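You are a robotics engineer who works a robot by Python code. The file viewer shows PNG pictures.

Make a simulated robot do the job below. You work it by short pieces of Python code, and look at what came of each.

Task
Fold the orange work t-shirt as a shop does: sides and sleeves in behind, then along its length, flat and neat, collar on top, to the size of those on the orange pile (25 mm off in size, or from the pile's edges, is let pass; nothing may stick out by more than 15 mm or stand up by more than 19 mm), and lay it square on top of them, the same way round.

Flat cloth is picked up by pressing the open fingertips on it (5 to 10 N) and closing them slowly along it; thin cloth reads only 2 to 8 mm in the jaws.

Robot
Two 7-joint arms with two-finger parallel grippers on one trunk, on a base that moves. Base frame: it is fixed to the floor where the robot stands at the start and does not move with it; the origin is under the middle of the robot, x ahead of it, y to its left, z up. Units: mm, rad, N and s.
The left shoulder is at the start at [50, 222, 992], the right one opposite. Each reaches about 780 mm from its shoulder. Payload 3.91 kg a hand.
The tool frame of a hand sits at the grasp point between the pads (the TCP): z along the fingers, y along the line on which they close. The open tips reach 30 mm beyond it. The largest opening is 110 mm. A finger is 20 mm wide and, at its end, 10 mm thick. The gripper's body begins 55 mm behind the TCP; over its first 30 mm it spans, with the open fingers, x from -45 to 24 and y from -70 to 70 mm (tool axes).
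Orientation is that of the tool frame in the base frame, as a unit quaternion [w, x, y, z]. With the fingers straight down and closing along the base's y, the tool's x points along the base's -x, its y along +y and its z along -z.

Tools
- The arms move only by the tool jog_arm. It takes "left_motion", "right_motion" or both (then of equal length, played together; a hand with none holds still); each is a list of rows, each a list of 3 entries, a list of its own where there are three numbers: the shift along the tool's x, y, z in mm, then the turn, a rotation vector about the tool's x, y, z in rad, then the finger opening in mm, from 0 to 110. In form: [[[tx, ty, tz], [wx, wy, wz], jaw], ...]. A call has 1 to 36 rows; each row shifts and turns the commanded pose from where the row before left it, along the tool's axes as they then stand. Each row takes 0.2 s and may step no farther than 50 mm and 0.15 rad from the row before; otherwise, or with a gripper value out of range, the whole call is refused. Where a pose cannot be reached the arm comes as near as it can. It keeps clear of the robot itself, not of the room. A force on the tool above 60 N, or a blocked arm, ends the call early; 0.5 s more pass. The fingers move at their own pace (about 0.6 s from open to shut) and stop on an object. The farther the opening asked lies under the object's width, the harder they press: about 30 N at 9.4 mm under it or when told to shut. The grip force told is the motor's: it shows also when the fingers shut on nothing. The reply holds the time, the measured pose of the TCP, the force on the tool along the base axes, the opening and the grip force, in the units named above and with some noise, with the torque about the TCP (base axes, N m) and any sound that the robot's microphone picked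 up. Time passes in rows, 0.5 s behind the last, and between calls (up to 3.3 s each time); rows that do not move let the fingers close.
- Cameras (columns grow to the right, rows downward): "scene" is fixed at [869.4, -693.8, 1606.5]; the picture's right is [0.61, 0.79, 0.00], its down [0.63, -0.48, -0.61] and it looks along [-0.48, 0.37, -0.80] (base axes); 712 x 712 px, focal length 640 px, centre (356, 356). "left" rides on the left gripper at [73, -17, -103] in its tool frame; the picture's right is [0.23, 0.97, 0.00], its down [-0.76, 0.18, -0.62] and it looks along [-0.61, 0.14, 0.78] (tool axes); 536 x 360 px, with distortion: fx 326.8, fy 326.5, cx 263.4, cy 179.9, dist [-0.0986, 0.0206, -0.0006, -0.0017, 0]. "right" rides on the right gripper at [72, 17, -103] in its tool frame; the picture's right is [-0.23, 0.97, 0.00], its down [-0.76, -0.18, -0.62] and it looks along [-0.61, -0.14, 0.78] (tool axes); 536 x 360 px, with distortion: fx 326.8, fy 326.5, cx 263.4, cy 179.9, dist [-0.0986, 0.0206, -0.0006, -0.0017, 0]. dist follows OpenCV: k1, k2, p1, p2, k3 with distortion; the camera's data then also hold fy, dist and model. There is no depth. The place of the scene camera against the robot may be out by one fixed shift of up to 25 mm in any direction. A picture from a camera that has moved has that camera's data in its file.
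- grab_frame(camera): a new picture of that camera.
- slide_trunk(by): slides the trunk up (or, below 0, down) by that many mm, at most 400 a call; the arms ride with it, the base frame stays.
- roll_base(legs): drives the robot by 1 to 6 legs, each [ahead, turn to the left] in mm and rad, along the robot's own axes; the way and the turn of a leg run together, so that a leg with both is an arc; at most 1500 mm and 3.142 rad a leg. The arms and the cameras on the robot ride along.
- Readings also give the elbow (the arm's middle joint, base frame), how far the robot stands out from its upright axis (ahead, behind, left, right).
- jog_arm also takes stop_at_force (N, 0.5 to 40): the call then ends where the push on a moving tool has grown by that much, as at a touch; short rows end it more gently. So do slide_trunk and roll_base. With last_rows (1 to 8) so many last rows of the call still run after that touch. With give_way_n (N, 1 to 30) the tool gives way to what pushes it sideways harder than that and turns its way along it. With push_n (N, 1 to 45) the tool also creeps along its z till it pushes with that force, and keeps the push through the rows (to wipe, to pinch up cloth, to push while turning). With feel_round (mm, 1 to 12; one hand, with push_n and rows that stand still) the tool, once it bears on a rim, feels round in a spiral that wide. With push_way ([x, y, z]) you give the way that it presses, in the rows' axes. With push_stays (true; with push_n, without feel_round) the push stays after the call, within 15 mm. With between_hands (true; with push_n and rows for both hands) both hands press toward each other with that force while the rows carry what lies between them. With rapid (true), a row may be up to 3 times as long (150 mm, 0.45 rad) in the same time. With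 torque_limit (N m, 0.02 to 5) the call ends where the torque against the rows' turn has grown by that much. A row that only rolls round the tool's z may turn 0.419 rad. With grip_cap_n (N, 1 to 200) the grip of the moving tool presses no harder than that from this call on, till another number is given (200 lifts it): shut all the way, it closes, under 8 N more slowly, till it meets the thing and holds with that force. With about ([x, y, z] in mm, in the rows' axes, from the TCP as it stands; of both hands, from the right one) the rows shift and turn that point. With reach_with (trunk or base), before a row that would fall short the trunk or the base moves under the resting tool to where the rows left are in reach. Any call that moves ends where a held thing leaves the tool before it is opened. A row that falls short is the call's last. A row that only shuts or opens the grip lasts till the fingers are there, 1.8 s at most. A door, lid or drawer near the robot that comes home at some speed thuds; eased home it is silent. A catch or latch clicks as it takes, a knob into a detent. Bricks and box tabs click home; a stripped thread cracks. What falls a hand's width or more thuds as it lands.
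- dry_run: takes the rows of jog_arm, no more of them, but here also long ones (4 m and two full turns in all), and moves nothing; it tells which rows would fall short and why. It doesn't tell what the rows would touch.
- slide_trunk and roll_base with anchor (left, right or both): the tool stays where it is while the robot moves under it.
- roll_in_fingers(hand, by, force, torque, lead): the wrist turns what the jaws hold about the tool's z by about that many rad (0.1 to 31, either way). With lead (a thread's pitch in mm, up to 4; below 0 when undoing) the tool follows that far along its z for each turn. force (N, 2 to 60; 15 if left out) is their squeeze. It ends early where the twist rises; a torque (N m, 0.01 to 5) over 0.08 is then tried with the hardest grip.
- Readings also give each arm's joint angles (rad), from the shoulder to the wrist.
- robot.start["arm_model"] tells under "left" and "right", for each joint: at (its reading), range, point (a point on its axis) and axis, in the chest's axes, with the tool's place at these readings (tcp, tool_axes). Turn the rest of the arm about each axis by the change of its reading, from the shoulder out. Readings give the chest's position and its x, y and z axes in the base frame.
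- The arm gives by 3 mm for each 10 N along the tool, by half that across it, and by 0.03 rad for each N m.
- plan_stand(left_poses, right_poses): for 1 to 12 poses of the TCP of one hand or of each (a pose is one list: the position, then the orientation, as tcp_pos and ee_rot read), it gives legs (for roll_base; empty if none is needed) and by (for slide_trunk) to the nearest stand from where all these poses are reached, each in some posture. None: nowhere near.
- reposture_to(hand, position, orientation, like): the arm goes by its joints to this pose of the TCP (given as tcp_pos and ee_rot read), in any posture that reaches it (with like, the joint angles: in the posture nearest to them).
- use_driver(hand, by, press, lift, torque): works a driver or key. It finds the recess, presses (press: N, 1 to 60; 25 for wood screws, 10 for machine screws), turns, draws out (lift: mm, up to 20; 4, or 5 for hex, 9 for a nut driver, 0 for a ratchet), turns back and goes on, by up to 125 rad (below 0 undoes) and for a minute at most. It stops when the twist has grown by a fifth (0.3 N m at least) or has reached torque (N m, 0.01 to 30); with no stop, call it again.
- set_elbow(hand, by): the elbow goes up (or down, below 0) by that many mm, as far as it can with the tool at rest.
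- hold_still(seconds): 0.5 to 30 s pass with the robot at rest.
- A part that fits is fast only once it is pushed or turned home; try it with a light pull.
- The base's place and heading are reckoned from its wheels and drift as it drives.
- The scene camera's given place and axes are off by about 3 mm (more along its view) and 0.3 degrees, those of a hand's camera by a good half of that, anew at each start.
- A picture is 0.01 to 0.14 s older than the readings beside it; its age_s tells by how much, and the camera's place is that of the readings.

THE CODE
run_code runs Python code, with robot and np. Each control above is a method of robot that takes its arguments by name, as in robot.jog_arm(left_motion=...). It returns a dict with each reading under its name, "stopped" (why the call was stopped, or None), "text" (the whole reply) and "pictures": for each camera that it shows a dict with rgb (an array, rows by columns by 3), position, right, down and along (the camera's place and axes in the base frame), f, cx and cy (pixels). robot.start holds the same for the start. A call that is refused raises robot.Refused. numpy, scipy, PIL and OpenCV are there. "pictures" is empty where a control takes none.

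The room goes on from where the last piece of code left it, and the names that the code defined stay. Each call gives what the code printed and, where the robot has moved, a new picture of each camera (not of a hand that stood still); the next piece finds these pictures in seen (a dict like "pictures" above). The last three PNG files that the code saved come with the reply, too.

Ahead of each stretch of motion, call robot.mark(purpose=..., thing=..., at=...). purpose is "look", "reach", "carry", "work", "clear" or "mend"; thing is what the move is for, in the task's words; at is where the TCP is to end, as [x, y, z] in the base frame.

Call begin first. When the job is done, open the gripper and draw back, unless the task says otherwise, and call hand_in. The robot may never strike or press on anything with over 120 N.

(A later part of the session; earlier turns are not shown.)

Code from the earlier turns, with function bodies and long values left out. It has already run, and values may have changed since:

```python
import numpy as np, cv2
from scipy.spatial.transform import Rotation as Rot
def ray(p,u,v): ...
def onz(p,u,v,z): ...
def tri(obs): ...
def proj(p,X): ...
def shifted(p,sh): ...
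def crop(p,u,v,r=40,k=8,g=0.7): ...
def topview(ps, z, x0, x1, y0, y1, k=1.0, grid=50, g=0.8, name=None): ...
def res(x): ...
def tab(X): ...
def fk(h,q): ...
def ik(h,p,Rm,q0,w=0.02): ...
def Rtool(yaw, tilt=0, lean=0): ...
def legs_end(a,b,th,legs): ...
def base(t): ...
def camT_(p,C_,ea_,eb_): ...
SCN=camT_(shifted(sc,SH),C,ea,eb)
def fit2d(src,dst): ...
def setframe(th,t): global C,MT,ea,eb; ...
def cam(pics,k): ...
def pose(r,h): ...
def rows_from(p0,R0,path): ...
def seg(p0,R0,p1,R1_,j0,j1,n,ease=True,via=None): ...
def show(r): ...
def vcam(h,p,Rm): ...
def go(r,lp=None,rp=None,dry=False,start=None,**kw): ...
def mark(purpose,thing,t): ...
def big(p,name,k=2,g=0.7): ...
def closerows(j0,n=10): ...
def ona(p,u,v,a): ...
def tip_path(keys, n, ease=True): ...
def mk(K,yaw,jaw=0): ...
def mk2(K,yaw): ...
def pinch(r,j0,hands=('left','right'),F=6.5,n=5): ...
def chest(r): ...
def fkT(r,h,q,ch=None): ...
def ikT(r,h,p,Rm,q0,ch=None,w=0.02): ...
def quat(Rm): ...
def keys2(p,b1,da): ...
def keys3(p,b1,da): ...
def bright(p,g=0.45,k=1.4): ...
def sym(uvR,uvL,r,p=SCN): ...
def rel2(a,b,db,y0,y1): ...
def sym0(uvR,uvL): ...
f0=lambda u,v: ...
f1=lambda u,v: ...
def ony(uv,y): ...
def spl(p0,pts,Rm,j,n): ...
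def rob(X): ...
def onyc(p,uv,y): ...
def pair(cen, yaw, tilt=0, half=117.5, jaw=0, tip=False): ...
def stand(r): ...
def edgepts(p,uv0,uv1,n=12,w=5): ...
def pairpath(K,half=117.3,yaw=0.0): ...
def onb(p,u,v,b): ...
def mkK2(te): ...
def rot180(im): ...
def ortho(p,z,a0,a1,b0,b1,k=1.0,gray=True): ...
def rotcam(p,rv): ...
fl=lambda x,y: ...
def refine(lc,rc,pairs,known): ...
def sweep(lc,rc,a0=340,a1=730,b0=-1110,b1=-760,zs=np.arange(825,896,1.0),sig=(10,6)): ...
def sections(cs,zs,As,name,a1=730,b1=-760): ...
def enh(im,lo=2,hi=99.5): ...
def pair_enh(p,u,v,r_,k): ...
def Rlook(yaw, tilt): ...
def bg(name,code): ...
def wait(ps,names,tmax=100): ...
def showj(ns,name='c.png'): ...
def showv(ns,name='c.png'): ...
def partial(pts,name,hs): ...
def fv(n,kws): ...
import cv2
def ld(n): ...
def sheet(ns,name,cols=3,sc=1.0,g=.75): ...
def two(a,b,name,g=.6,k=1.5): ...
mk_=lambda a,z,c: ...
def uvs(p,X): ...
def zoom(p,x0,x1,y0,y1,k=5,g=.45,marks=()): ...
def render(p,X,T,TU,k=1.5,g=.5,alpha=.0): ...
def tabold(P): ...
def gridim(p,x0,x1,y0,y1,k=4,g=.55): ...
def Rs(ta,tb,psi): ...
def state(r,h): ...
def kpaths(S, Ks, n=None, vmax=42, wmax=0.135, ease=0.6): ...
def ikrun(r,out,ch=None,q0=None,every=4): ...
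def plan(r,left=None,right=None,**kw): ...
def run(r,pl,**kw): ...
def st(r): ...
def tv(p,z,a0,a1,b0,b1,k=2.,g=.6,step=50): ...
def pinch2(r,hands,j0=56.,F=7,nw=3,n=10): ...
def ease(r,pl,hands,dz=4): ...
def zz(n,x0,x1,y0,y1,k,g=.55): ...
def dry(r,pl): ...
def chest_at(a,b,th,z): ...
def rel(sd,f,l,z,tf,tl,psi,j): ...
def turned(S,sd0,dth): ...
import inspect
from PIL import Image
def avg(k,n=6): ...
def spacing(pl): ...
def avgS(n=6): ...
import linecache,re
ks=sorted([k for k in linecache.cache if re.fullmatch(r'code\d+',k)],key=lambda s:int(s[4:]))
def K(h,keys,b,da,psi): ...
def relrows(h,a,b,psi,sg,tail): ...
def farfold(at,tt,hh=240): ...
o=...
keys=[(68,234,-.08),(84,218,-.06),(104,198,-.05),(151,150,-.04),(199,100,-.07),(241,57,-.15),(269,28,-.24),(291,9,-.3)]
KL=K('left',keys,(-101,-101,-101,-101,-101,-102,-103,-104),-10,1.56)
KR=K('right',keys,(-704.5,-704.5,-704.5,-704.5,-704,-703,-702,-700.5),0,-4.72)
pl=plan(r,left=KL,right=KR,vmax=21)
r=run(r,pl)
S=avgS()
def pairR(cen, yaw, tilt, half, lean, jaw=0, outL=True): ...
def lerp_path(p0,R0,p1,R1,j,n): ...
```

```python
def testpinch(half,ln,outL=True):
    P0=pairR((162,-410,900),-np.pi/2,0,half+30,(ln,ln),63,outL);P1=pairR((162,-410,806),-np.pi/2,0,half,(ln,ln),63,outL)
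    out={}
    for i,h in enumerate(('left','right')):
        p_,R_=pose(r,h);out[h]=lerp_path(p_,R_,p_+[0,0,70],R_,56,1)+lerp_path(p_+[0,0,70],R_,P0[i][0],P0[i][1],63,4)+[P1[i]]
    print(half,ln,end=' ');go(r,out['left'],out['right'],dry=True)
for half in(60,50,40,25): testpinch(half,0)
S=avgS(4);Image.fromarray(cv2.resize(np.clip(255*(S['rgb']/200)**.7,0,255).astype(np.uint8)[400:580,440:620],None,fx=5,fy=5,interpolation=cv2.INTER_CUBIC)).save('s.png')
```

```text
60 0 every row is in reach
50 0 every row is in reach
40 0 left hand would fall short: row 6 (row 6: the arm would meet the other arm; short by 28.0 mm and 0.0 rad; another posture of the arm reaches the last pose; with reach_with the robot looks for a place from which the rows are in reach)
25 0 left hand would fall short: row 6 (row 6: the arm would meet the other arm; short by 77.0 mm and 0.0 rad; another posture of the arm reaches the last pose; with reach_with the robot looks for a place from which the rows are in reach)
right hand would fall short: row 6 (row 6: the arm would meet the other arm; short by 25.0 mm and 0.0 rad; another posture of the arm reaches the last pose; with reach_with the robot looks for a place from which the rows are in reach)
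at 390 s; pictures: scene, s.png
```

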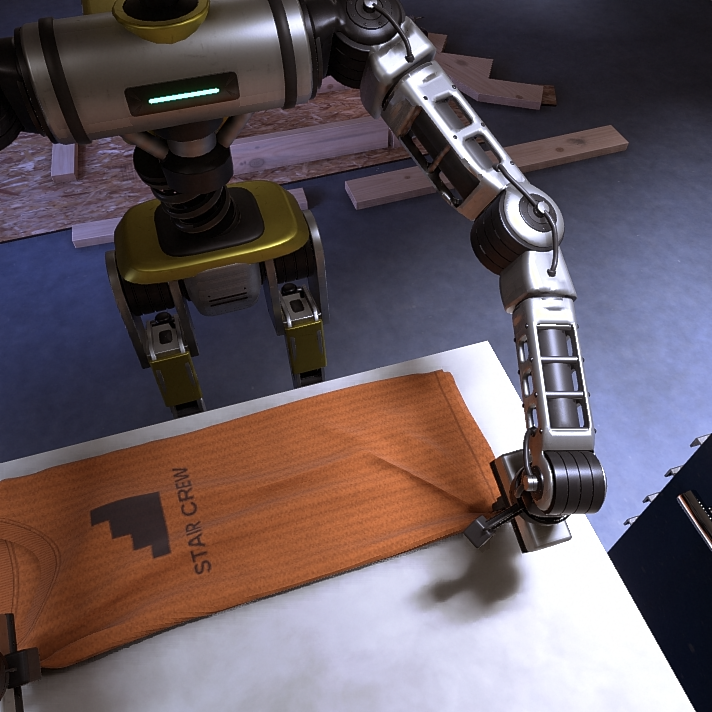

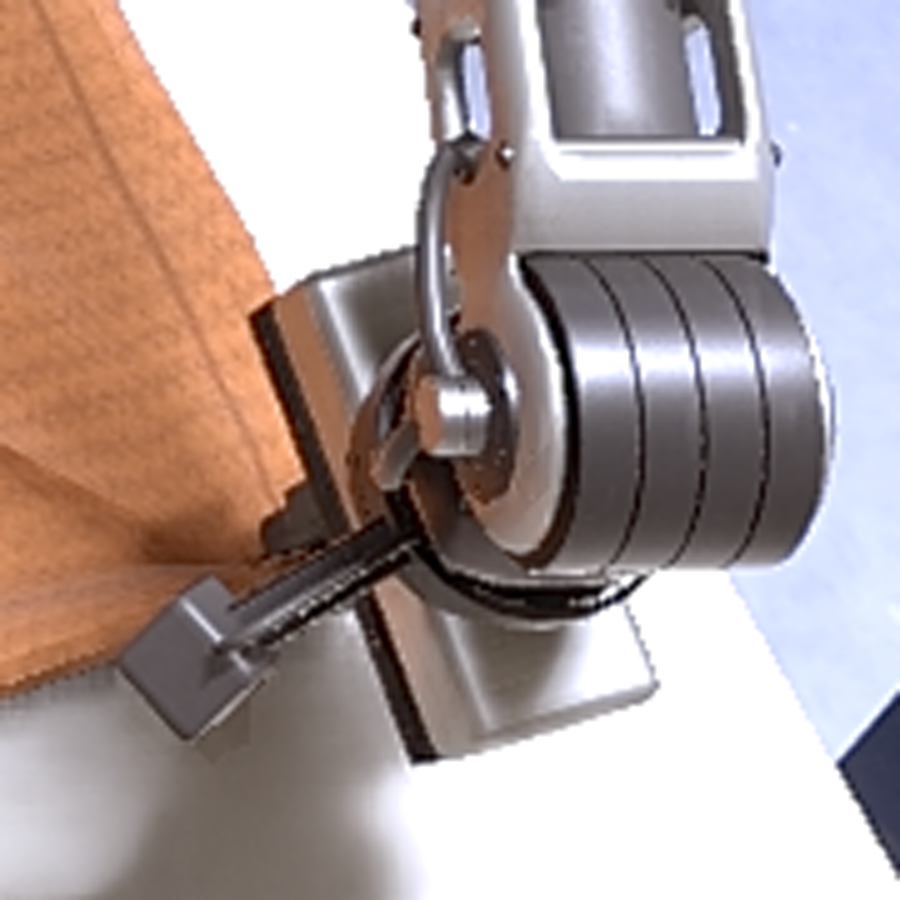

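```python
for k,v in list(globals().items()):
    if isinstance(v,dict) and 'robot x, y, heading' in v and 'left_joint angles' in v:
        try: print(k,np.round(stand(v),2),round(chest(v)[0][2]),v.get('stands out'),np.round(pose(v,'left')[0]),np.round(v['left_joint angles'],2))
        except Exception as e: print(k,e)
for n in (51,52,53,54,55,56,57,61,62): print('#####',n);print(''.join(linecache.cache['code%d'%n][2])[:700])
```

```text
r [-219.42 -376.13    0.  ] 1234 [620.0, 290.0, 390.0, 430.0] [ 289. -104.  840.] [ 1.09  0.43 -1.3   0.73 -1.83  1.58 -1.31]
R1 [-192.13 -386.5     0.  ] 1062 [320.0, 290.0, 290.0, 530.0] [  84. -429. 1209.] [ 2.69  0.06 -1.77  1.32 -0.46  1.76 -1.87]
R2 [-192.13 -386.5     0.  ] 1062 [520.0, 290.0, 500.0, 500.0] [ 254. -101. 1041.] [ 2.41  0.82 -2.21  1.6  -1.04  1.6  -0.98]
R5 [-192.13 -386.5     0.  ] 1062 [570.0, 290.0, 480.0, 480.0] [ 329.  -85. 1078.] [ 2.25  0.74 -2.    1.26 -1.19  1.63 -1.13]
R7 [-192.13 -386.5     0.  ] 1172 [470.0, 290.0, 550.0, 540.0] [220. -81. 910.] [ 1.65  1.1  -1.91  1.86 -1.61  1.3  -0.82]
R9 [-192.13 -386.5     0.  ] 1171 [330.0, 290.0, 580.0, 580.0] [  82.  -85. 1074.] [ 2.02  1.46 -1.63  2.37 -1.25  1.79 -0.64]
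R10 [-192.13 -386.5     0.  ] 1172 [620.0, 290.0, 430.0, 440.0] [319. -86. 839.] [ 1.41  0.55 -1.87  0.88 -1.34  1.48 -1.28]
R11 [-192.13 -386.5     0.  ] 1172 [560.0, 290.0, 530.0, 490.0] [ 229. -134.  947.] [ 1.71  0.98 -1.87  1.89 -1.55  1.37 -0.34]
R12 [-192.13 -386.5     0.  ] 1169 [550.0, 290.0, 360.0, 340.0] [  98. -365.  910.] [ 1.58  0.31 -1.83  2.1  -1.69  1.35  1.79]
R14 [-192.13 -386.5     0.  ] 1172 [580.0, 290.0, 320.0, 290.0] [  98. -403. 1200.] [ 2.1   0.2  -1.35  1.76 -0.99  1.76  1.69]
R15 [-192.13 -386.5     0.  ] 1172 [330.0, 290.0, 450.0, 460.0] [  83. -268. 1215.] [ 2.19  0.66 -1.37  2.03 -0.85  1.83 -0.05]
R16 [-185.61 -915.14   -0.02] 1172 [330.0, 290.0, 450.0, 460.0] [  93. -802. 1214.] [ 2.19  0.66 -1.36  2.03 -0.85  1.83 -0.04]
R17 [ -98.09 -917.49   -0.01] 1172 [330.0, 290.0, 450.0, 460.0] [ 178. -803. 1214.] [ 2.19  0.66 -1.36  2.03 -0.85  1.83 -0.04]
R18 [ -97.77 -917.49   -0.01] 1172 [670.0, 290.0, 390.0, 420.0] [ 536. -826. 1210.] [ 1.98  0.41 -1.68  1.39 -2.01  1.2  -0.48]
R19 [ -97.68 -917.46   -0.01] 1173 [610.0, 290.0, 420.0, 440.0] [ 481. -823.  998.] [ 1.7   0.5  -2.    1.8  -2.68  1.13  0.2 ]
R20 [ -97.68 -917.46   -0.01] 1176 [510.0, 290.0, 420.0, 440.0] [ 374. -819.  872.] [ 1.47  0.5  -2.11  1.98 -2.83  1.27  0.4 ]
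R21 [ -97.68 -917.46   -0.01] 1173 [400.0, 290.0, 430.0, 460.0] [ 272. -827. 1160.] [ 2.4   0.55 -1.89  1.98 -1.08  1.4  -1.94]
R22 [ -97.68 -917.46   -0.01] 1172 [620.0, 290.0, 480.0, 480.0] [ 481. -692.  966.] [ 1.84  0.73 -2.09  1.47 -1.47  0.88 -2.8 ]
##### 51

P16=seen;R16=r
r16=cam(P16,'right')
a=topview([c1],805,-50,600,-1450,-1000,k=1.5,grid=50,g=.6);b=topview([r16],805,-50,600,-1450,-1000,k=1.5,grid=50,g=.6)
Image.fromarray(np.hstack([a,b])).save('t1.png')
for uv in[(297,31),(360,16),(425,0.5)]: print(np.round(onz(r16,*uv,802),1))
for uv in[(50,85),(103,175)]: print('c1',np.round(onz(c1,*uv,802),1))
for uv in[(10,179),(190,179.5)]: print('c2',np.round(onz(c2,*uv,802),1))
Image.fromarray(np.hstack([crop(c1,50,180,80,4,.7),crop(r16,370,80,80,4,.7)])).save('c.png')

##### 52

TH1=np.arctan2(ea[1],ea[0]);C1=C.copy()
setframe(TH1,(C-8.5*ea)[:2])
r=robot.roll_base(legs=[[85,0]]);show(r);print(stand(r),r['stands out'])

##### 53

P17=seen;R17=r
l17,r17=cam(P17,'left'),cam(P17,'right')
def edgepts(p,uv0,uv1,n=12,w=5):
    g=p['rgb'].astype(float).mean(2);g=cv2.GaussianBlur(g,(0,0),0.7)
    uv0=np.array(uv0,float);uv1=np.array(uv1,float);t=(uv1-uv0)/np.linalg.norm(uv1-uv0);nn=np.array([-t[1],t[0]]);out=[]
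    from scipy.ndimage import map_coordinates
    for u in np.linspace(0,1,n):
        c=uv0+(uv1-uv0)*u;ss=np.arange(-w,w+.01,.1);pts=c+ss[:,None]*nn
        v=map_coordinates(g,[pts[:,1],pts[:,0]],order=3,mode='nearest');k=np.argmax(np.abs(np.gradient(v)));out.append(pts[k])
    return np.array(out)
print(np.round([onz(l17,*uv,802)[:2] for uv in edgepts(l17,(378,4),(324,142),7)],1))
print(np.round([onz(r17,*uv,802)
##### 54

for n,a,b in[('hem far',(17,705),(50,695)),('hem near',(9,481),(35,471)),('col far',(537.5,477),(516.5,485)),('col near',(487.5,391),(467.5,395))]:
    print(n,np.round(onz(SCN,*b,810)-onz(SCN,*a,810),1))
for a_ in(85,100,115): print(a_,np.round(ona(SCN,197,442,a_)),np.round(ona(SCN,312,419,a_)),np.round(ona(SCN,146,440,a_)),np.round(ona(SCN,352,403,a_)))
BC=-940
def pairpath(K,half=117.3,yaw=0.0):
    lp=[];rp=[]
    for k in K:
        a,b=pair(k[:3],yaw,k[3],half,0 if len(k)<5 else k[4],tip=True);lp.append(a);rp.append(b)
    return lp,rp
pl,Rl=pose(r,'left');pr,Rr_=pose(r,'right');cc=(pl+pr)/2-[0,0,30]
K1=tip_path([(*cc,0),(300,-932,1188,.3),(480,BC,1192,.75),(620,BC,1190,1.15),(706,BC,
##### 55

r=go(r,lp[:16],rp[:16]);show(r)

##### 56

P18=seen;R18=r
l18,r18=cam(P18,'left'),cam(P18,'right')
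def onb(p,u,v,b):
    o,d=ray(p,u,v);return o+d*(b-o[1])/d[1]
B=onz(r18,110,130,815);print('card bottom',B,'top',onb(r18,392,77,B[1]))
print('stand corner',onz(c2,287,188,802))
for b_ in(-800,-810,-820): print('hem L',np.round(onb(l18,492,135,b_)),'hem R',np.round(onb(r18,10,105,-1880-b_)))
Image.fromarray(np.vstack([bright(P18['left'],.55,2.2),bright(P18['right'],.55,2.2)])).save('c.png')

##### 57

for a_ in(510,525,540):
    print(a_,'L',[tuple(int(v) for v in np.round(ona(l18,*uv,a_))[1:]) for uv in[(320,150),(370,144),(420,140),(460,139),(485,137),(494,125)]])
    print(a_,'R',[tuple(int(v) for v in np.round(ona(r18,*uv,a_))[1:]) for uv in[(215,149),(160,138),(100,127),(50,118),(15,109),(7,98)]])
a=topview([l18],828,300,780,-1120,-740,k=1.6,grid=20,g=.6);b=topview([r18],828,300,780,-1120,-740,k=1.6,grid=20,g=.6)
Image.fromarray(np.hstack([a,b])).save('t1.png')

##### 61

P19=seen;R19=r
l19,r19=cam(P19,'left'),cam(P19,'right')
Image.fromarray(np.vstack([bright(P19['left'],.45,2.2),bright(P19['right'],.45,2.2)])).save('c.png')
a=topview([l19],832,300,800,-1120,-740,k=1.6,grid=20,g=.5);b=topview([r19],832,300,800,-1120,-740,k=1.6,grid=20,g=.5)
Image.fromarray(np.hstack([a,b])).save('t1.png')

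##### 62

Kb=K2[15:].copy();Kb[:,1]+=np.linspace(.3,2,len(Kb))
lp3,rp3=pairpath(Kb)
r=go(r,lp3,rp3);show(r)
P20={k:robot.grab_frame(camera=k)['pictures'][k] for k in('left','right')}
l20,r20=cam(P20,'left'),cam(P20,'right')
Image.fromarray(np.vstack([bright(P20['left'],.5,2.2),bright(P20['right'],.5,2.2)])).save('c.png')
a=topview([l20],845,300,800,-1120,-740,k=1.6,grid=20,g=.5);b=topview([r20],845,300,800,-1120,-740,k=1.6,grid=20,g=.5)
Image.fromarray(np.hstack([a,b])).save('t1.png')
at 390 s; pictures: none, as the robot has not moved
```

```python
def trace(path,ch,q0,half=70,ln=(.08,.08),every=1):
    for i,h in enumerate(('left','right')):
        q=np.array(q0[h])
        for k,kk in enumerate(path):
            p,Rm,_=pairR(kk[:3],0,kk[3],half,ln)[i];q,e,w=ikT(r,h,p,Rm,q,ch)
            if k%every==0 or k==len(path)-1: print(h,np.round(kk,2),np.round(q,2),round(e+100*w,1))
ch=chest_at(-112,-933,0,1172)
path=tip_path([(220,-933,1190,.3),(320,-933,1190,.5),(480,-933,1192,.85),(630,-933,1189,1.17),(688,-933,1182,1.37),(705,-933,1160,1.43),(706,-933,1114,1.44),(680,-933,1108,1.41),(640,-933,1098,1.34),(574,-933,1060,1.2),(508,-933,1000,1.06),(439,-933,925,.95),(400,-933,876,.88),(378,-933,851,.85)],40,ease=False)
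trace(path,ch,{'left':[2.2,.56,-1.65,1.99,-.96,1.51,2.9],'right':[1.94,.58,-1.35,2.01,-1.1,1.72,-.04]},every=4)
```

```text
left [ 244.34 -933.   1190.      0.35] [ 2.4   0.58 -1.64  2.   -1.11  1.51  2.98] 0.0
left [ 341.67 -933.   1190.1     0.55] [ 2.33  0.54 -1.74  1.87 -1.39  1.39  2.87] 0.0
left [ 439.   -933.   1191.67    0.76] [ 2.24  0.48 -1.83  1.71 -1.67  1.21  2.81] 0.0
left [ 536.38 -933.   1191.55    0.96] [ 2.12  0.39 -1.89  1.46 -1.91  1.    2.79] 0.0
left [ 633.68 -933.   1188.85    1.18] [ 1.97  0.24 -1.94  1.1  -2.15  0.74  2.8 ] 0.0
left [ 705.55 -933.   1143.99    1.44] [ 1.61  0.09 -1.69  0.67 -2.81  0.5   2.98] 0.0
left [ 641.69 -933.   1098.57    1.34] [ 1.55  0.31 -1.61  1.17 -2.84  0.79  2.98] 3.0
left [ 558.86 -933.   1048.29    1.17] [ 1.48  0.46 -1.57  1.57 -2.78  1.06  2.98] 0.0
left [ 488.77 -933.    980.39    1.03] [ 1.3   0.53 -1.5   1.8  -2.81  1.22  2.98] 0.0
left [ 424.61 -933.    907.17    0.92] [ 1.11  0.57 -1.47  1.93 -2.84  1.31  2.98] 7.4
left [ 378.   -933.    851.      0.85] [ 0.99  0.59 -1.48  1.97 -2.84  1.32  2.98] 16.6
right [ 244.34 -933.   1190.      0.35] [ 2.1   0.56 -1.3   2.   -1.26  1.75 -0.06] 0.0
right [ 341.67 -933.   1190.1     0.55] [ 2.05  0.54 -1.4   1.87 -1.57  1.64 -0.25] 0.0
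right [ 439.   -933.   1191.67    0.76] [ 1.98  0.5  -1.49  1.71 -1.86  1.44 -0.37] 0.0
right [ 536.38 -933.   1191.55    0.96] [ 1.9   0.42 -1.57  1.46 -2.1   1.2  -0.46] 0.0
right [ 633.68 -933.   1188.85    1.18] [ 1.8   0.28 -1.62  1.1  -2.32  0.88 -0.48] 0.0
right [ 705.55 -933.   1143.99    1.44] [ 1.6   0.09 -1.65  0.67 -2.83  0.51 -0.19] 0.0
right [ 641.69 -933.   1098.57    1.34] [ 1.77  0.26 -2.02  1.18 -2.77  0.73  0.19] 0.0
right [ 558.86 -933.   1048.29    1.17] [ 1.82  0.39 -2.04  1.57 -2.66  0.92  0.2 ] 0.0
right [ 488.77 -933.    980.39    1.03] [ 1.77  0.44 -2.08  1.8  -2.66  1.05  0.29] 0.0
right [ 424.61 -933.    907.17    0.92] [ 1.65  0.45 -2.13  1.94 -2.74  1.15  0.4 ] 0.0
right [ 378.   -933.    851.      0.85] [ 1.53  0.43 -2.18  1.99 -2.82  1.21  0.49] 0.0
at 390 s; pictures: none, as the robot has not moved
```

```python
def pairR(cen,yaw,tilt,half,lean,jaw=0,dL=0.):
    Z=Rot.from_rotvec([0,0,yaw]).as_matrix();T=Rot.from_rotvec([0,-tilt,0]).as_matrix();out=[]
    for sg,ln in((1,lean[0]),(-1,lean[1])):
        Rm=Z@T@Rot.from_rotvec([-sg*ln,0,0]).as_matrix()@Rtool(-np.pi/2-(dL if sg>0 else 0));p=np.array(cen,float)+Z@np.array([0,sg*half,0])
        out.append((p-30*Rm[:,2],Rm,float(jaw)))
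    return out
def trace(path,ch,q0,half=70,ln=(.08,.08),every=1,hands=(0,1),dL=0):
    for i in hands:
        h=('left','right')[i];q=np.array(q0[h]);E=[];Q=[]
        for k,kk in enumerate(path):
            p,Rm,_=pairR(kk[:3],0,kk[3],half,ln,0,dL)[i];q,e,w=ikT(r,h,p,Rm,q,ch);E.append(e+100*w);Q.append(q)
        Q=np.array(Q);print(h,'err',np.round(E[3::every],0).astype(int),'j3',np.round(Q[3::every,2],1),'j5',np.round(Q[3::every,4],2),'j7',np.round(Q[3::every,6],2),'elbow min %.2f'%Q[:,3].min())
q00={'left':[2.2,.56,-1.65,1.99,-.96,1.51,2.9],'right':[1.94,.58,-1.35,2.01,-1.1,1.72,-.04]}
for sb,cz in((-933,1172),(-933,1232),(-960,1172),(-960,1232)):
  ch=chest_at(-112,sb,0,cz)
  for tl,dL in(((1.44,1.41,1.34,1.2,1.06,.95,.88,.85),.15),((1.4,1.3,1.18,1.0,.85,.72,.66,.62),0),((1.4,1.3,1.18,1.0,.85,.72,.66,.62),.15)):
    pts=[(706,1114),(680,1108),(640,1098),(574,1060),(508,1000),(439,925),(400,876),(378,851)]
    path=tip_path([(220,-933,1190,.3),(320,-933,1190,.5),(480,-933,1192,.85),(630,-933,1189,1.17),(688,-933,1182,1.37),(705,-933,1160,1.4)]+[(a,-933,z,t) for (a,z),t in zip(pts,tl)],40,ease=False)
    print(sb,cz,tl[-1],dL);trace(path,ch,q00,every=4,hands=(0,) if dL else (0,1),dL=dL)
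```

```text
-933 1172 0.85 0.15
left err [ 0  0  0  0  0  2  0  0  0 12] j3 [-1.7 -1.8 -1.8 -1.9 -1.9 -1.8 -1.8 -1.7 -1.6 -1.6] j5 [-1.35 -1.63 -1.88 -2.1  -2.5  -2.84 -2.74 -2.73 -2.84 -2.84] j7 [2.75 2.67 2.63 2.62 2.81 2.98 2.98 2.98 2.98 2.98] elbow min 0.65
-933 1172 0.62 0
left err [0 0 0 0 0 0 0 0 0 0] j3 [-1.7 -1.8 -1.9 -1.9 -1.9 -1.7 -1.7 -1.8 -1.6 -1.5] j5 [-1.32 -1.6  -1.86 -2.07 -2.5  -2.59 -2.39 -2.35 -2.47 -2.62] j7 [2.89 2.82 2.79 2.78 2.98 2.88 2.88 2.98 2.98 2.98] elbow min 0.64
right err [0 0 0 0 0 0 0 0 0 0] j3 [-1.4 -1.5 -1.6 -1.6 -1.7 -1.7 -1.7 -1.7 -1.8 -1.8] j5 [-1.5  -1.79 -2.04 -2.26 -2.64 -2.61 -2.41 -2.37 -2.42 -2.52] j7 [-0.21 -0.35 -0.44 -0.49 -0.34 -0.29 -0.29 -0.19 -0.06  0.07] elbow min 0.64
-933 1172 0.62 0.15
left err [0 0 0 0 0 0 0 0 0 0] j3 [-1.7 -1.8 -1.8 -1.9 -1.9 -1.9 -1.9 -2.  -1.8 -1.7] j5 [-1.35 -1.63 -1.88 -2.1  -2.52 -2.51 -2.3  -2.27 -2.39 -2.55] j7 [2.75 2.67 2.63 2.62 2.82 2.87 2.85 2.96 2.98 2.98] elbow min 0.64
-933 1232 0.85 0.15
left err [ 0  0  0  0  0 14  6  5 14 24] j3 [-1.7 -1.8 -1.9 -1.9 -1.9 -1.8 -1.7 -1.7 -1.7 -1.7] j5 [-1.47 -1.76 -2.03 -2.26 -2.75 -2.84 -2.84 -2.84 -2.84 -2.84] j7 [2.86 2.79 2.77 2.78 2.98 2.98 2.98 2.98 2.98 2.98] elbow min 0.46
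-933 1232 0.62 0
left err [0 0 0 0 0 0 0 0 0 0] j3 [-2.1 -2.2 -2.1 -2.  -1.7 -1.7 -1.7 -1.7 -1.6 -1.5] j5 [-1.29 -1.57 -1.95 -2.22 -2.84 -2.78 -2.55 -2.53 -2.63 -2.76] j7 [2.95 2.97 2.98 2.98 2.98 2.97 2.93 2.98 2.98 2.98] elbow min 0.50
right err [0 0 0 0 0 0 0 0 0 0] j3 [-1.4 -1.5 -1.6 -1.7 -1.7 -2.2 -2.3 -2.3 -2.3 -2.3] j5 [-1.61 -1.9  -2.16 -2.39 -2.84 -2.61 -2.38 -2.37 -2.45 -2.57] j7 [-0.13 -0.26 -0.33 -0.36 -0.15  0.24  0.19  0.27  0.38  0.5 ] elbow min 0.57
-933 1232 0.62 0.15
left err [0 0 0 0 0 0 0 0 0 0] j3 [-1.7 -1.8 -1.9 -1.9 -1.9 -1.8 -1.8 -1.9 -1.8 -1.7] j5 [-1.47 -1.76 -2.03 -2.26 -2.77 -2.73 -2.5  -2.47 -2.56 -2.7 ] j7 [2.86 2.79 2.77 2.78 2.98 2.93 2.88 2.96 2.98 2.98] elbow min 0.52
-960 1172 0.85 0.15
left err [ 0  0  0  0  0  3  0  0  0 11] j3 [-1.7 -1.7 -1.8 -1.9 -1.9 -1.8 -1.8 -1.8 -1.7 -1.7] j5 [-1.35 -1.64 -1.9  -2.12 -2.54 -2.84 -2.74 -2.73 -2.84 -2.84] j7 [2.71 2.63 2.59 2.57 2.78 2.98 2.98 2.98 2.98 2.98] elbow min 0.72
-960 1172 0.62 0
left err [0 0 0 0 0 0 0 0 0 0] j3 [-1.7 -1.8 -1.8 -1.9 -1.9 -1.7 -1.7 -1.8 -1.7 -1.5] j5 [-1.35 -1.63 -1.89 -2.11 -2.55 -2.59 -2.38 -2.34 -2.45 -2.6 ] j7 [2.85 2.78 2.74 2.73 2.95 2.87 2.86 2.96 2.98 2.98] elbow min 0.72
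right err [0 0 0 0 0 0 0 0 0 0] j3 [-1.4 -1.5 -1.6 -1.6 -1.7 -1.7 -1.7 -1.8 -1.8 -1.9] j5 [-1.5  -1.78 -2.03 -2.24 -2.59 -2.58 -2.39 -2.35 -2.39 -2.49] j7 [-0.17 -0.31 -0.4  -0.45 -0.32 -0.25 -0.24 -0.13  0.    0.13] elbow min 0.54
-960 1172 0.62 0.15
left err [0 0 0 0 0 0 0 0 0 0] j3 [-1.7 -1.7 -1.8 -1.9 -1.9 -1.9 -1.9 -1.9 -1.9 -1.8] j5 [-1.35 -1.64 -1.9  -2.12 -2.56 -2.54 -2.32 -2.3  -2.38 -2.54] j7 [2.71 2.63 2.59 2.57 2.79 2.83 2.8  2.9  2.98 2.98] elbow min 0.72
-960 1232 0.85 0.15
left err [ 0  0  0  0  0 14  6  5 14 24] j3 [-1.7 -1.8 -1.9 -1.9 -1.9 -1.8 -1.8 -1.7 -1.7 -1.7] j5 [-1.48 -1.77 -2.04 -2.28 -2.78 -2.84 -2.84 -2.84 -2.84 -2.84] j7 [2.81 2.74 2.72 2.74 2.98 2.98 2.98 2.98 2.98 2.98] elbow min 0.58
-960 1232 0.62 0
left err [0 0 0 0 0 0 0 0 0 0] j3 [-2.  -2.  -2.1 -2.1 -1.7 -1.7 -1.7 -1.7 -1.6 -1.5] j5 [-1.38 -1.67 -1.95 -2.22 -2.84 -2.77 -2.54 -2.52 -2.61 -2.74] j7 [2.93 2.92 2.95 2.98 2.98 2.97 2.92 2.98 2.98 2.98] elbow min 0.60
right err [0 0 0 0 0 0 0 0 0 0] j3 [-1.5 -1.6 -1.6 -1.7 -1.7 -2.  -2.  -2.1 -2.1 -2.2] j5 [-1.61 -1.89 -2.15 -2.37 -2.8  -2.64 -2.42 -2.39 -2.46 -2.56] j7 [-0.08 -0.21 -0.29 -0.32 -0.12  0.07  0.03  0.12  0.24  0.35] elbow min 0.44
-960 1232 0.62 0.15
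left err [0 0 0 0 0 0 0 0 0 0] j3 [-1.7 -1.8 -1.9 -1.9 -1.9 -1.8 -1.9 -1.9 -1.8 -1.8] j5 [-1.48 -1.77 -2.04 -2.28 -2.8  -2.74 -2.5  -2.47 -2.56 -2.69] j7 [2.81 2.74 2.72 2.74 2.98 2.94 2.88 2.95 2.98 2.98] elbow min 0.61
at 390 s; pictures: none, as the robot has not moved
```

```python
sl=state(r,'left');sr=state(r,'right')
def iron(s,psi):
    out=[]
    for d,hh,t,j in[(1,9.5,-.28,14),(6,10,-.22,24),(13,10,-.14,33),(21,9,-.07,39),(29,8,-.02,42),(37,7,0,42),(41,6,0,42),(42,7,0,42),(42,16,0,44),(40,32,0,48),(34,52,0,54)]:
        R_=Rs(t,0,psi);out.append((np.array([s[0]+d,s[1],802+hh])-30*R_[:,2],R_,float(j)))
    return out
pl=({'left':iron(sl,1.56),'right':iron(sr,-4.72)},{'left':[(0,0,0,0,0,1.56,0)],'right':[(0,0,0,0,0,-4.72,0)]})
# continue on the way to the crease
el=np.array([sl[0]+34,sl[1],854,0,0,1.56,54]);er=np.array([sr[0]+34,sr[1],854,0,0,-4.72,54])
KL=[(300,-125,900,0,0,1.75,58),(255,-300,935,-.05,0,2.7,63)]
KR=[(295,-695,905,0,0,-4.6,58),(170,-610,945,.03,0,-3.9,63)]
o=kpaths({'left':el,'right':er},{'left':KL,'right':KR},vmax=38,ease=.3)
pl=({h:pl[0][h]+o[h] for h in o},{'left':KL,'right':KR})
q=ikrun(r,pl[0]);dry(r,pl)
mark('clear','far fold of the t-shirt (let go, smooth the ridge)',(295,-695,935))
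r=run(r,pl);st(r)
S=avgS();Image.fromarray(tv(S,808,-60,400,-760,0,k=1.7,g=.8)).save('s.png')
```

```text
left 21 rows, worst err 0.0 end q [ 1.13  0.33 -1.17  1.43 -1.98  1.76  0.54] min elbow 0.77 j5 -1.98..-1.84 j7 -1.29..0.54
right 21 rows, worst err 0.0 end q [ 1.53  1.03 -1.77  2.04 -1.72  1.36  1.8 ] min elbow 0.60 j5 -1.72..-1.43 j7 1.70..1.95
every row is in reach
left [ 255.16 -299.79  934.94   -0.05    0.      2.7    63.8 ] F [-1.2, 0.8, -1.6] grip 0.2 q [ 1.14  0.34 -1.2   1.43 -1.97  1.74  0.55]
right [ 170.18 -610.51  945.51    0.02    0.     -3.9    61.2 ] F [0.3, -0.2, -1.1] grip 0.0 q [ 1.53  1.03 -1.77  2.04 -1.72  1.36  1.79]
stand [-219.417 -376.133    0.003] chest z 1234.7 t 394.5 None
at 395 s; pictures: scene, right, left, s.png
```

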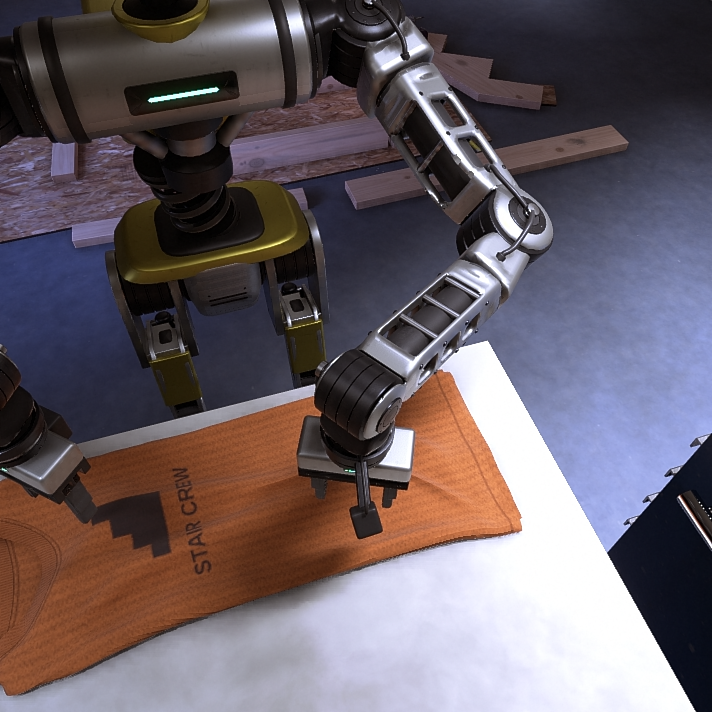

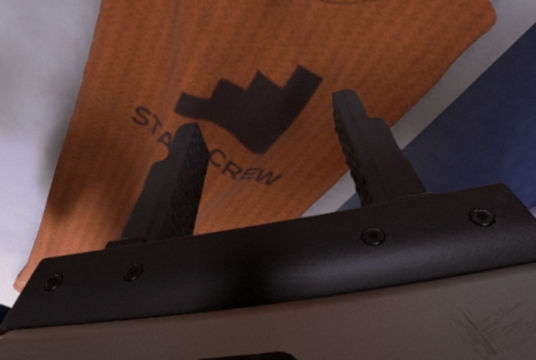

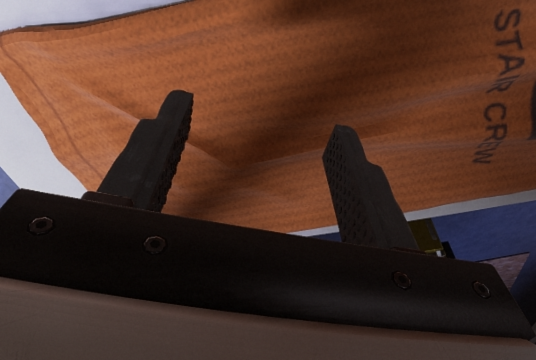

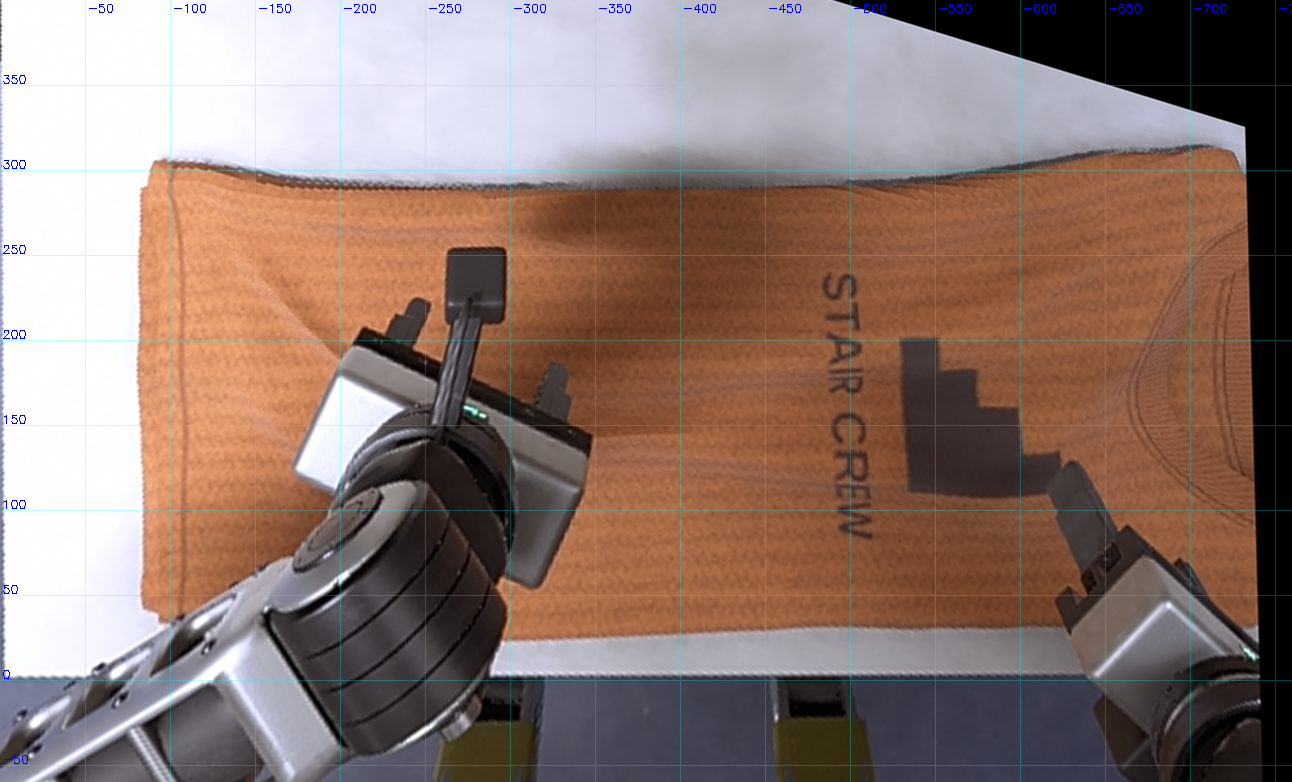

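```python
L=avg('left');R=avg('right')
a=tv(L,809,-20,330,-560,-60,k=2.2,g=.6,step=20);b=tv(R,809,-20,330,-780,-280,k=2.2,g=.6,step=20)
Image.fromarray(a).save('s.png');Image.fromarray(b).save('s2.png')
```

```text
at 395 s; pictures: s.png, s2.png
```

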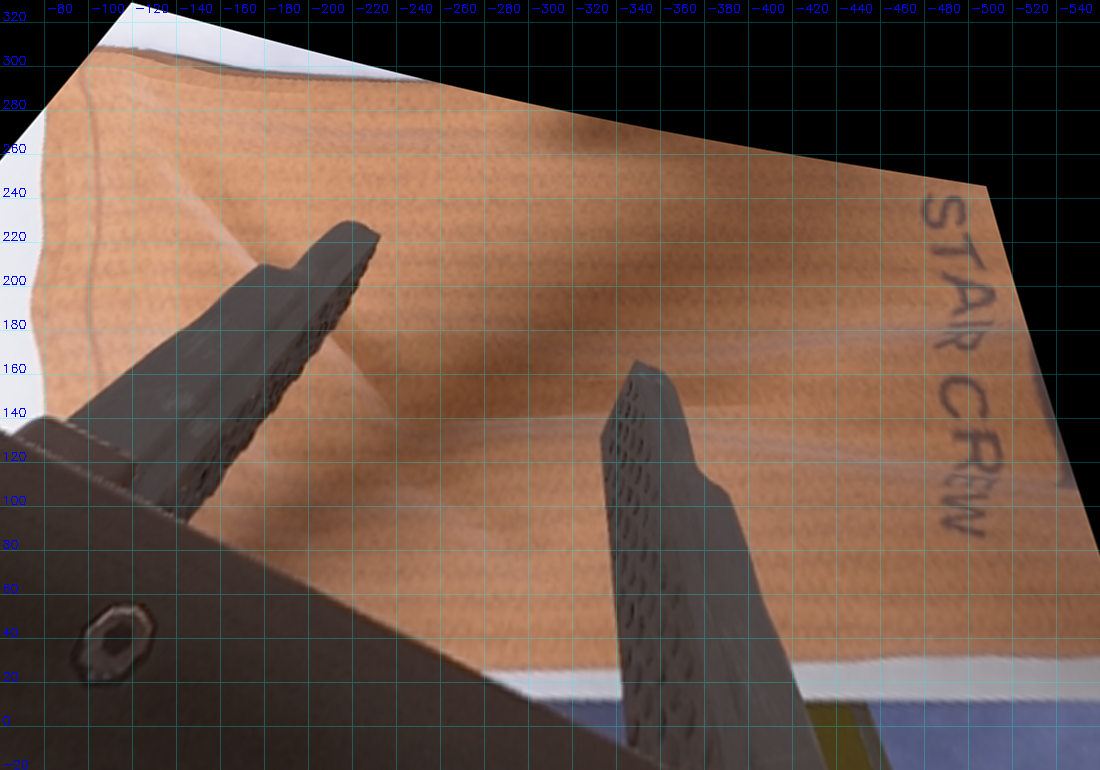

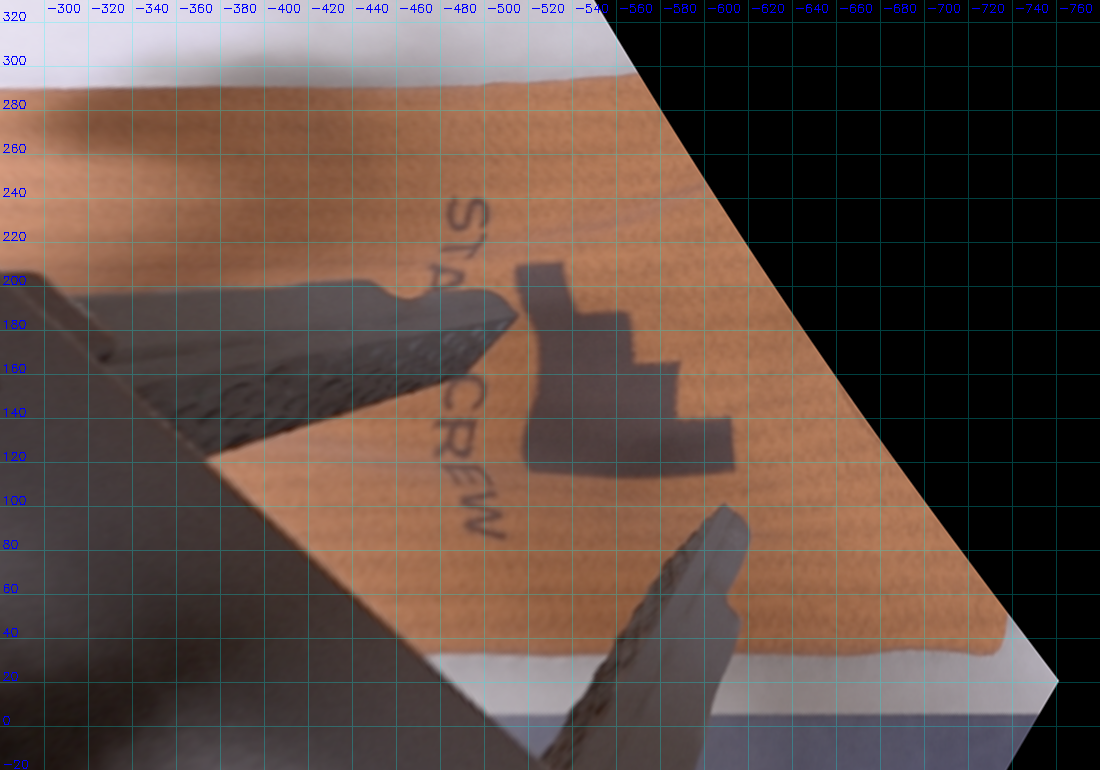

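```python
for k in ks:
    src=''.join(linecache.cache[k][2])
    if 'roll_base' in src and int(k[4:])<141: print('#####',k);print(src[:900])
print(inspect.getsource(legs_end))
for uv in[(73,243),(305,190),(347,200),(625,145),(555,103),(490,140)]: print(uv,np.round(onz(SCN,*uv,20)))
```

```text
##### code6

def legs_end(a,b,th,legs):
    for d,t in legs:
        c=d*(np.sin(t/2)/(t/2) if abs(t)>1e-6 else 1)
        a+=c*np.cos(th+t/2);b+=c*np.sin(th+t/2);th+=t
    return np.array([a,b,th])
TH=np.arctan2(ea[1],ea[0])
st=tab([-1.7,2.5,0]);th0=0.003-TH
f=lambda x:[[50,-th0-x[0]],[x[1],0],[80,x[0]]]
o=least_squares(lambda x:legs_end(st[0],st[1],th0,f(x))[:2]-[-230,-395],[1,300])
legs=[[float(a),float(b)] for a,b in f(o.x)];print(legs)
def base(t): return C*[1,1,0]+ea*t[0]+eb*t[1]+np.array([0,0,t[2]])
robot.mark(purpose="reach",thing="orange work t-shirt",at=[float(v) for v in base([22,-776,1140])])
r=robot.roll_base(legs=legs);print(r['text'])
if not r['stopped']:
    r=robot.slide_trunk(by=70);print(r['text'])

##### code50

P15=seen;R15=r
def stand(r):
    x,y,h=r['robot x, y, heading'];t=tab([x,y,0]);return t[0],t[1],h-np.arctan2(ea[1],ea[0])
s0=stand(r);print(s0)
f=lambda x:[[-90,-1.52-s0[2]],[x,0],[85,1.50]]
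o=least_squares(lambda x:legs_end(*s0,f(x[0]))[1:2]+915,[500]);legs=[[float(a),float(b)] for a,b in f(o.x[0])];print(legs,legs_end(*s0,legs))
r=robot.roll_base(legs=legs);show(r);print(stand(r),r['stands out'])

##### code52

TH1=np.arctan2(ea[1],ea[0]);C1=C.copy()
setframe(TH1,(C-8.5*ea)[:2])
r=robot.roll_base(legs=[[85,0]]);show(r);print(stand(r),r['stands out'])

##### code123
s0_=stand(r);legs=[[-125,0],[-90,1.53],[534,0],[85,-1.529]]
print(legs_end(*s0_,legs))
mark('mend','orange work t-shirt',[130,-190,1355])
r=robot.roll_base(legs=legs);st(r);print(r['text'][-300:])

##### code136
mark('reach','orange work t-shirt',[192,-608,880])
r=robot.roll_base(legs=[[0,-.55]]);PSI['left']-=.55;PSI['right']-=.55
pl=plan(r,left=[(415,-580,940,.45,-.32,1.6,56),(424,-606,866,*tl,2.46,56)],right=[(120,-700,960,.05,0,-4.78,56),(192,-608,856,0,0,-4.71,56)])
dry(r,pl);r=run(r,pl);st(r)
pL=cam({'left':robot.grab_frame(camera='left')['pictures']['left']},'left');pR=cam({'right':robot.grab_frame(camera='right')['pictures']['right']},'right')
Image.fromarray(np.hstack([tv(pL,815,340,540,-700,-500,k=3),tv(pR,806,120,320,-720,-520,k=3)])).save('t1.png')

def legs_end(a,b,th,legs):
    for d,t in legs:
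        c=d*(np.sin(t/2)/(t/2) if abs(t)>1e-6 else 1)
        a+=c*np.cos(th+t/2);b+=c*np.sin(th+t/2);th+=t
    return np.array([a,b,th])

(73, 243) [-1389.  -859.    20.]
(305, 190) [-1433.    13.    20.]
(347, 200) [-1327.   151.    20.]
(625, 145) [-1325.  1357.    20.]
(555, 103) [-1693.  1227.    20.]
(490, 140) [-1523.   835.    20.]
at 395 s; pictures: none, as the robot has not moved
```

```python
def camgap(pl):
    g=[]
    box=np.array([[x,y,z] for x in(62,102) for y in(0,36) for z in(-95,-135)])
    for (pa,Ra,_),(pb,Rb,_) in zip(pl[0]['left'],pl[0]['right']):
        X=(pb+box@Rb.T-pa)@Ra
        d1=np.linalg.norm(np.maximum(0,np.maximum(np.array([-45,-72,-125])-X,X-np.array([24,72,-55]))),axis=1).min()
        d2=(np.hypot(X[:,0],X[:,1])-45).min()
        g.append(round(float(min(d1,d2))))
    return g
ln=.11
KL=[(240,-380,905,-.09,0,3.05,63),(220,-412,880,-ln,0,np.pi+.015,63)]
KR=[(92,-505,912,.09,0,-3.35,63),(94,-414,880,ln,0,-np.pi+.015,63)]
pl=plan(r,left=KL,right=KR,vmax=32);print(camgap(pl));q=ikrun(r,pl[0]);dry(r,pl)
if min(camgap(pl))>6:
    mark('reach','orange t-shirt (crease of the length fold)',(94,-414,835))
    r=run(r,pl);st(r)
```

```text
[265, 243, 215, 175, 134, 85, 38, 16, 12, 8]
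left 10 rows, worst err 0.0 end q [ 1.05  0.01 -1.24  1.19 -2.08  1.69  1.08] min elbow 1.19 j5 -2.08..-1.97 j7 0.59..1.08
right 10 rows, worst err 0.0 end q [ 1.36  0.38 -1.87  2.08 -2.04  1.37  1.78] min elbow 2.08 j5 -2.04..-1.74 j7 1.78..1.83
every row is in reach
left [ 220.44 -411.98  880.78   -0.11   -0.01    3.16   63.8 ] F [-0.1, 1.9, -0.4] grip 0.0 q [ 1.05  0.02 -1.25  1.19 -2.07  1.68  1.09]
right [  94.59 -413.06  880.08    0.11    0.     -3.13   61.2 ] F [-0.7, 0.6, -0.5] grip 0.1 q [ 1.39  0.38 -1.9   2.08 -2.03  1.35  1.8 ]
stand [-219.417 -376.133    0.003] chest z 1233.9 t 397.0 None
at 397 s; pictures: scene, right, left
```

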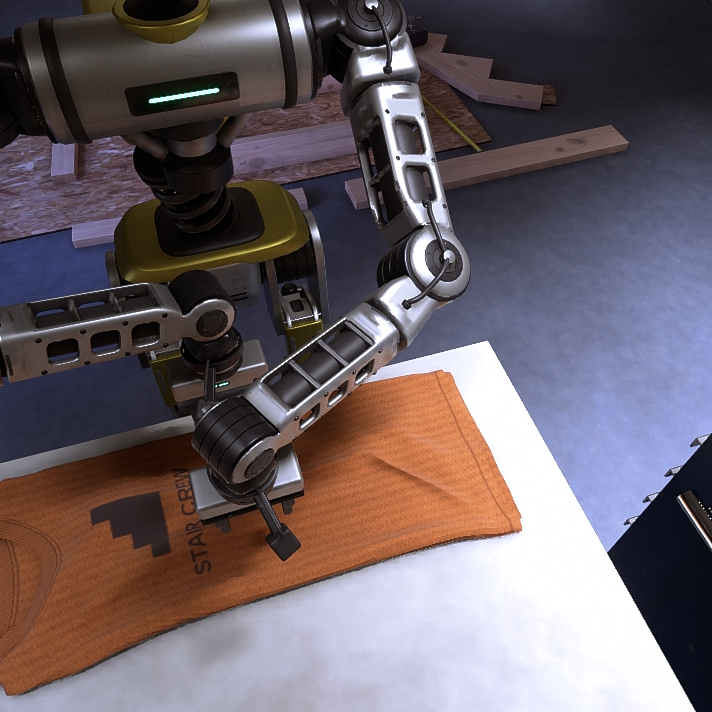

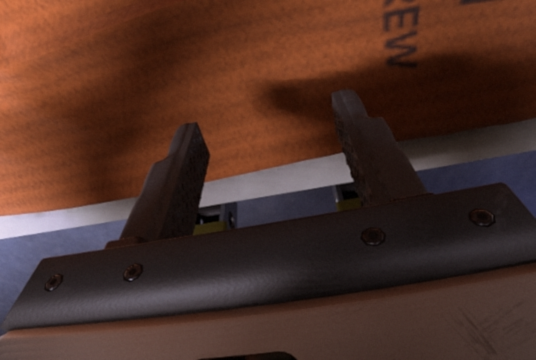

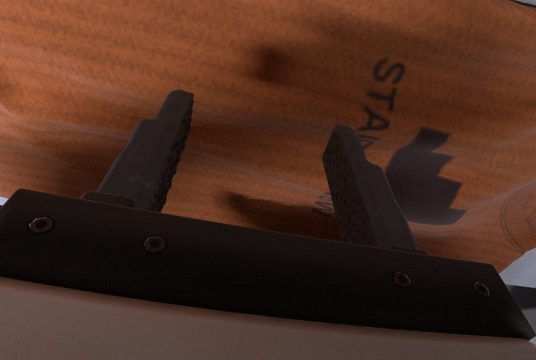

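```python
R=avg('right',3);print('R edge',[np.round(onz(R,*uv,806)[:2]) for uv in[(250,171),(300,162),(50,210)]])
r=robot.slide_trunk(by=-60);st(r)
pl=plan(r,left=[(220,-412,811,-ln,0,np.pi+.015,63)],right=[(94,-414,811,ln,0,-np.pi+.015,63)],n=2)
r=run(r,pl);st(r)
Z=[[0,0,0],[0,0,0],63.]
lr=[[[0,0,2],[0,0,0],63.]]+[Z]*4+[[[2,0,-.2],[0,0,0],63.]]+[[[4,0,-.45],[0,0,0],63.]]*3+[Z]
rr=[[[0,0,2],[0,0,0],63.]]+[Z]*9
r=robot.jog_arm(left_motion=lr,right_motion=rr,push_n=8);st(r)
S=avgS();Image.fromarray(tv(S,808,-60,400,-760,0,k=1.7,g=.8)).save('s.png')
```

```text
R edge [array([  31., -386.]), array([  31., -425.]), array([  28., -203.])]
left [ 220.48 -411.82  821.78   -0.11   -0.01    3.16   63.8 ] F [-1.9, -0.2, -0.4] grip 0.0 q [ 1.05  0.02 -1.25  1.2  -2.06  1.68  1.09]
right [  94.55 -413.34  820.79    0.11    0.     -3.13   61.2 ] F [-0.4, 0.2, -1.5] grip 0.1 q [ 1.39  0.38 -1.89  2.08 -2.03  1.34  1.8 ]
stand [-219.417 -376.133    0.003] chest z 1173.6 t 398.3 None
left [ 219.86 -411.74  810.     -0.12    0.      3.16   62.6 ] F [0.8, 0.7, -0.5] grip 0.1 q [ 1.04  0.01 -1.26  1.16 -2.07  1.67  1.08]
right [  94.18 -414.14  810.19    0.11    0.     -3.12   63.2 ] F [0.7, -0.2, 0.1] grip 0.1 q [ 1.37  0.38 -1.91  2.06 -2.05  1.33  1.78]
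stand [-219.417 -376.133    0.003] chest z 1173.7 t 399.5 None
left [ 231.03 -412.59  803.7    -0.12    0.      3.16   62.6 ] F [-3.0, 2.2, 9.8] grip 0.1 q [ 1.05 -0.02 -1.27  1.07 -2.07  1.64  1.02]
right [  94.66 -413.84  805.19    0.11   -0.     -3.12   63.2 ] F [-0.1, -1.5, 8.2] grip 0.0 q [ 1.36  0.37 -1.92  2.05 -2.07  1.32  1.78]
stand [-219.511 -376.165    0.003] chest z 1173.8 t 401.7 None
at 402 s; pictures: scene, right, left, s.png
```

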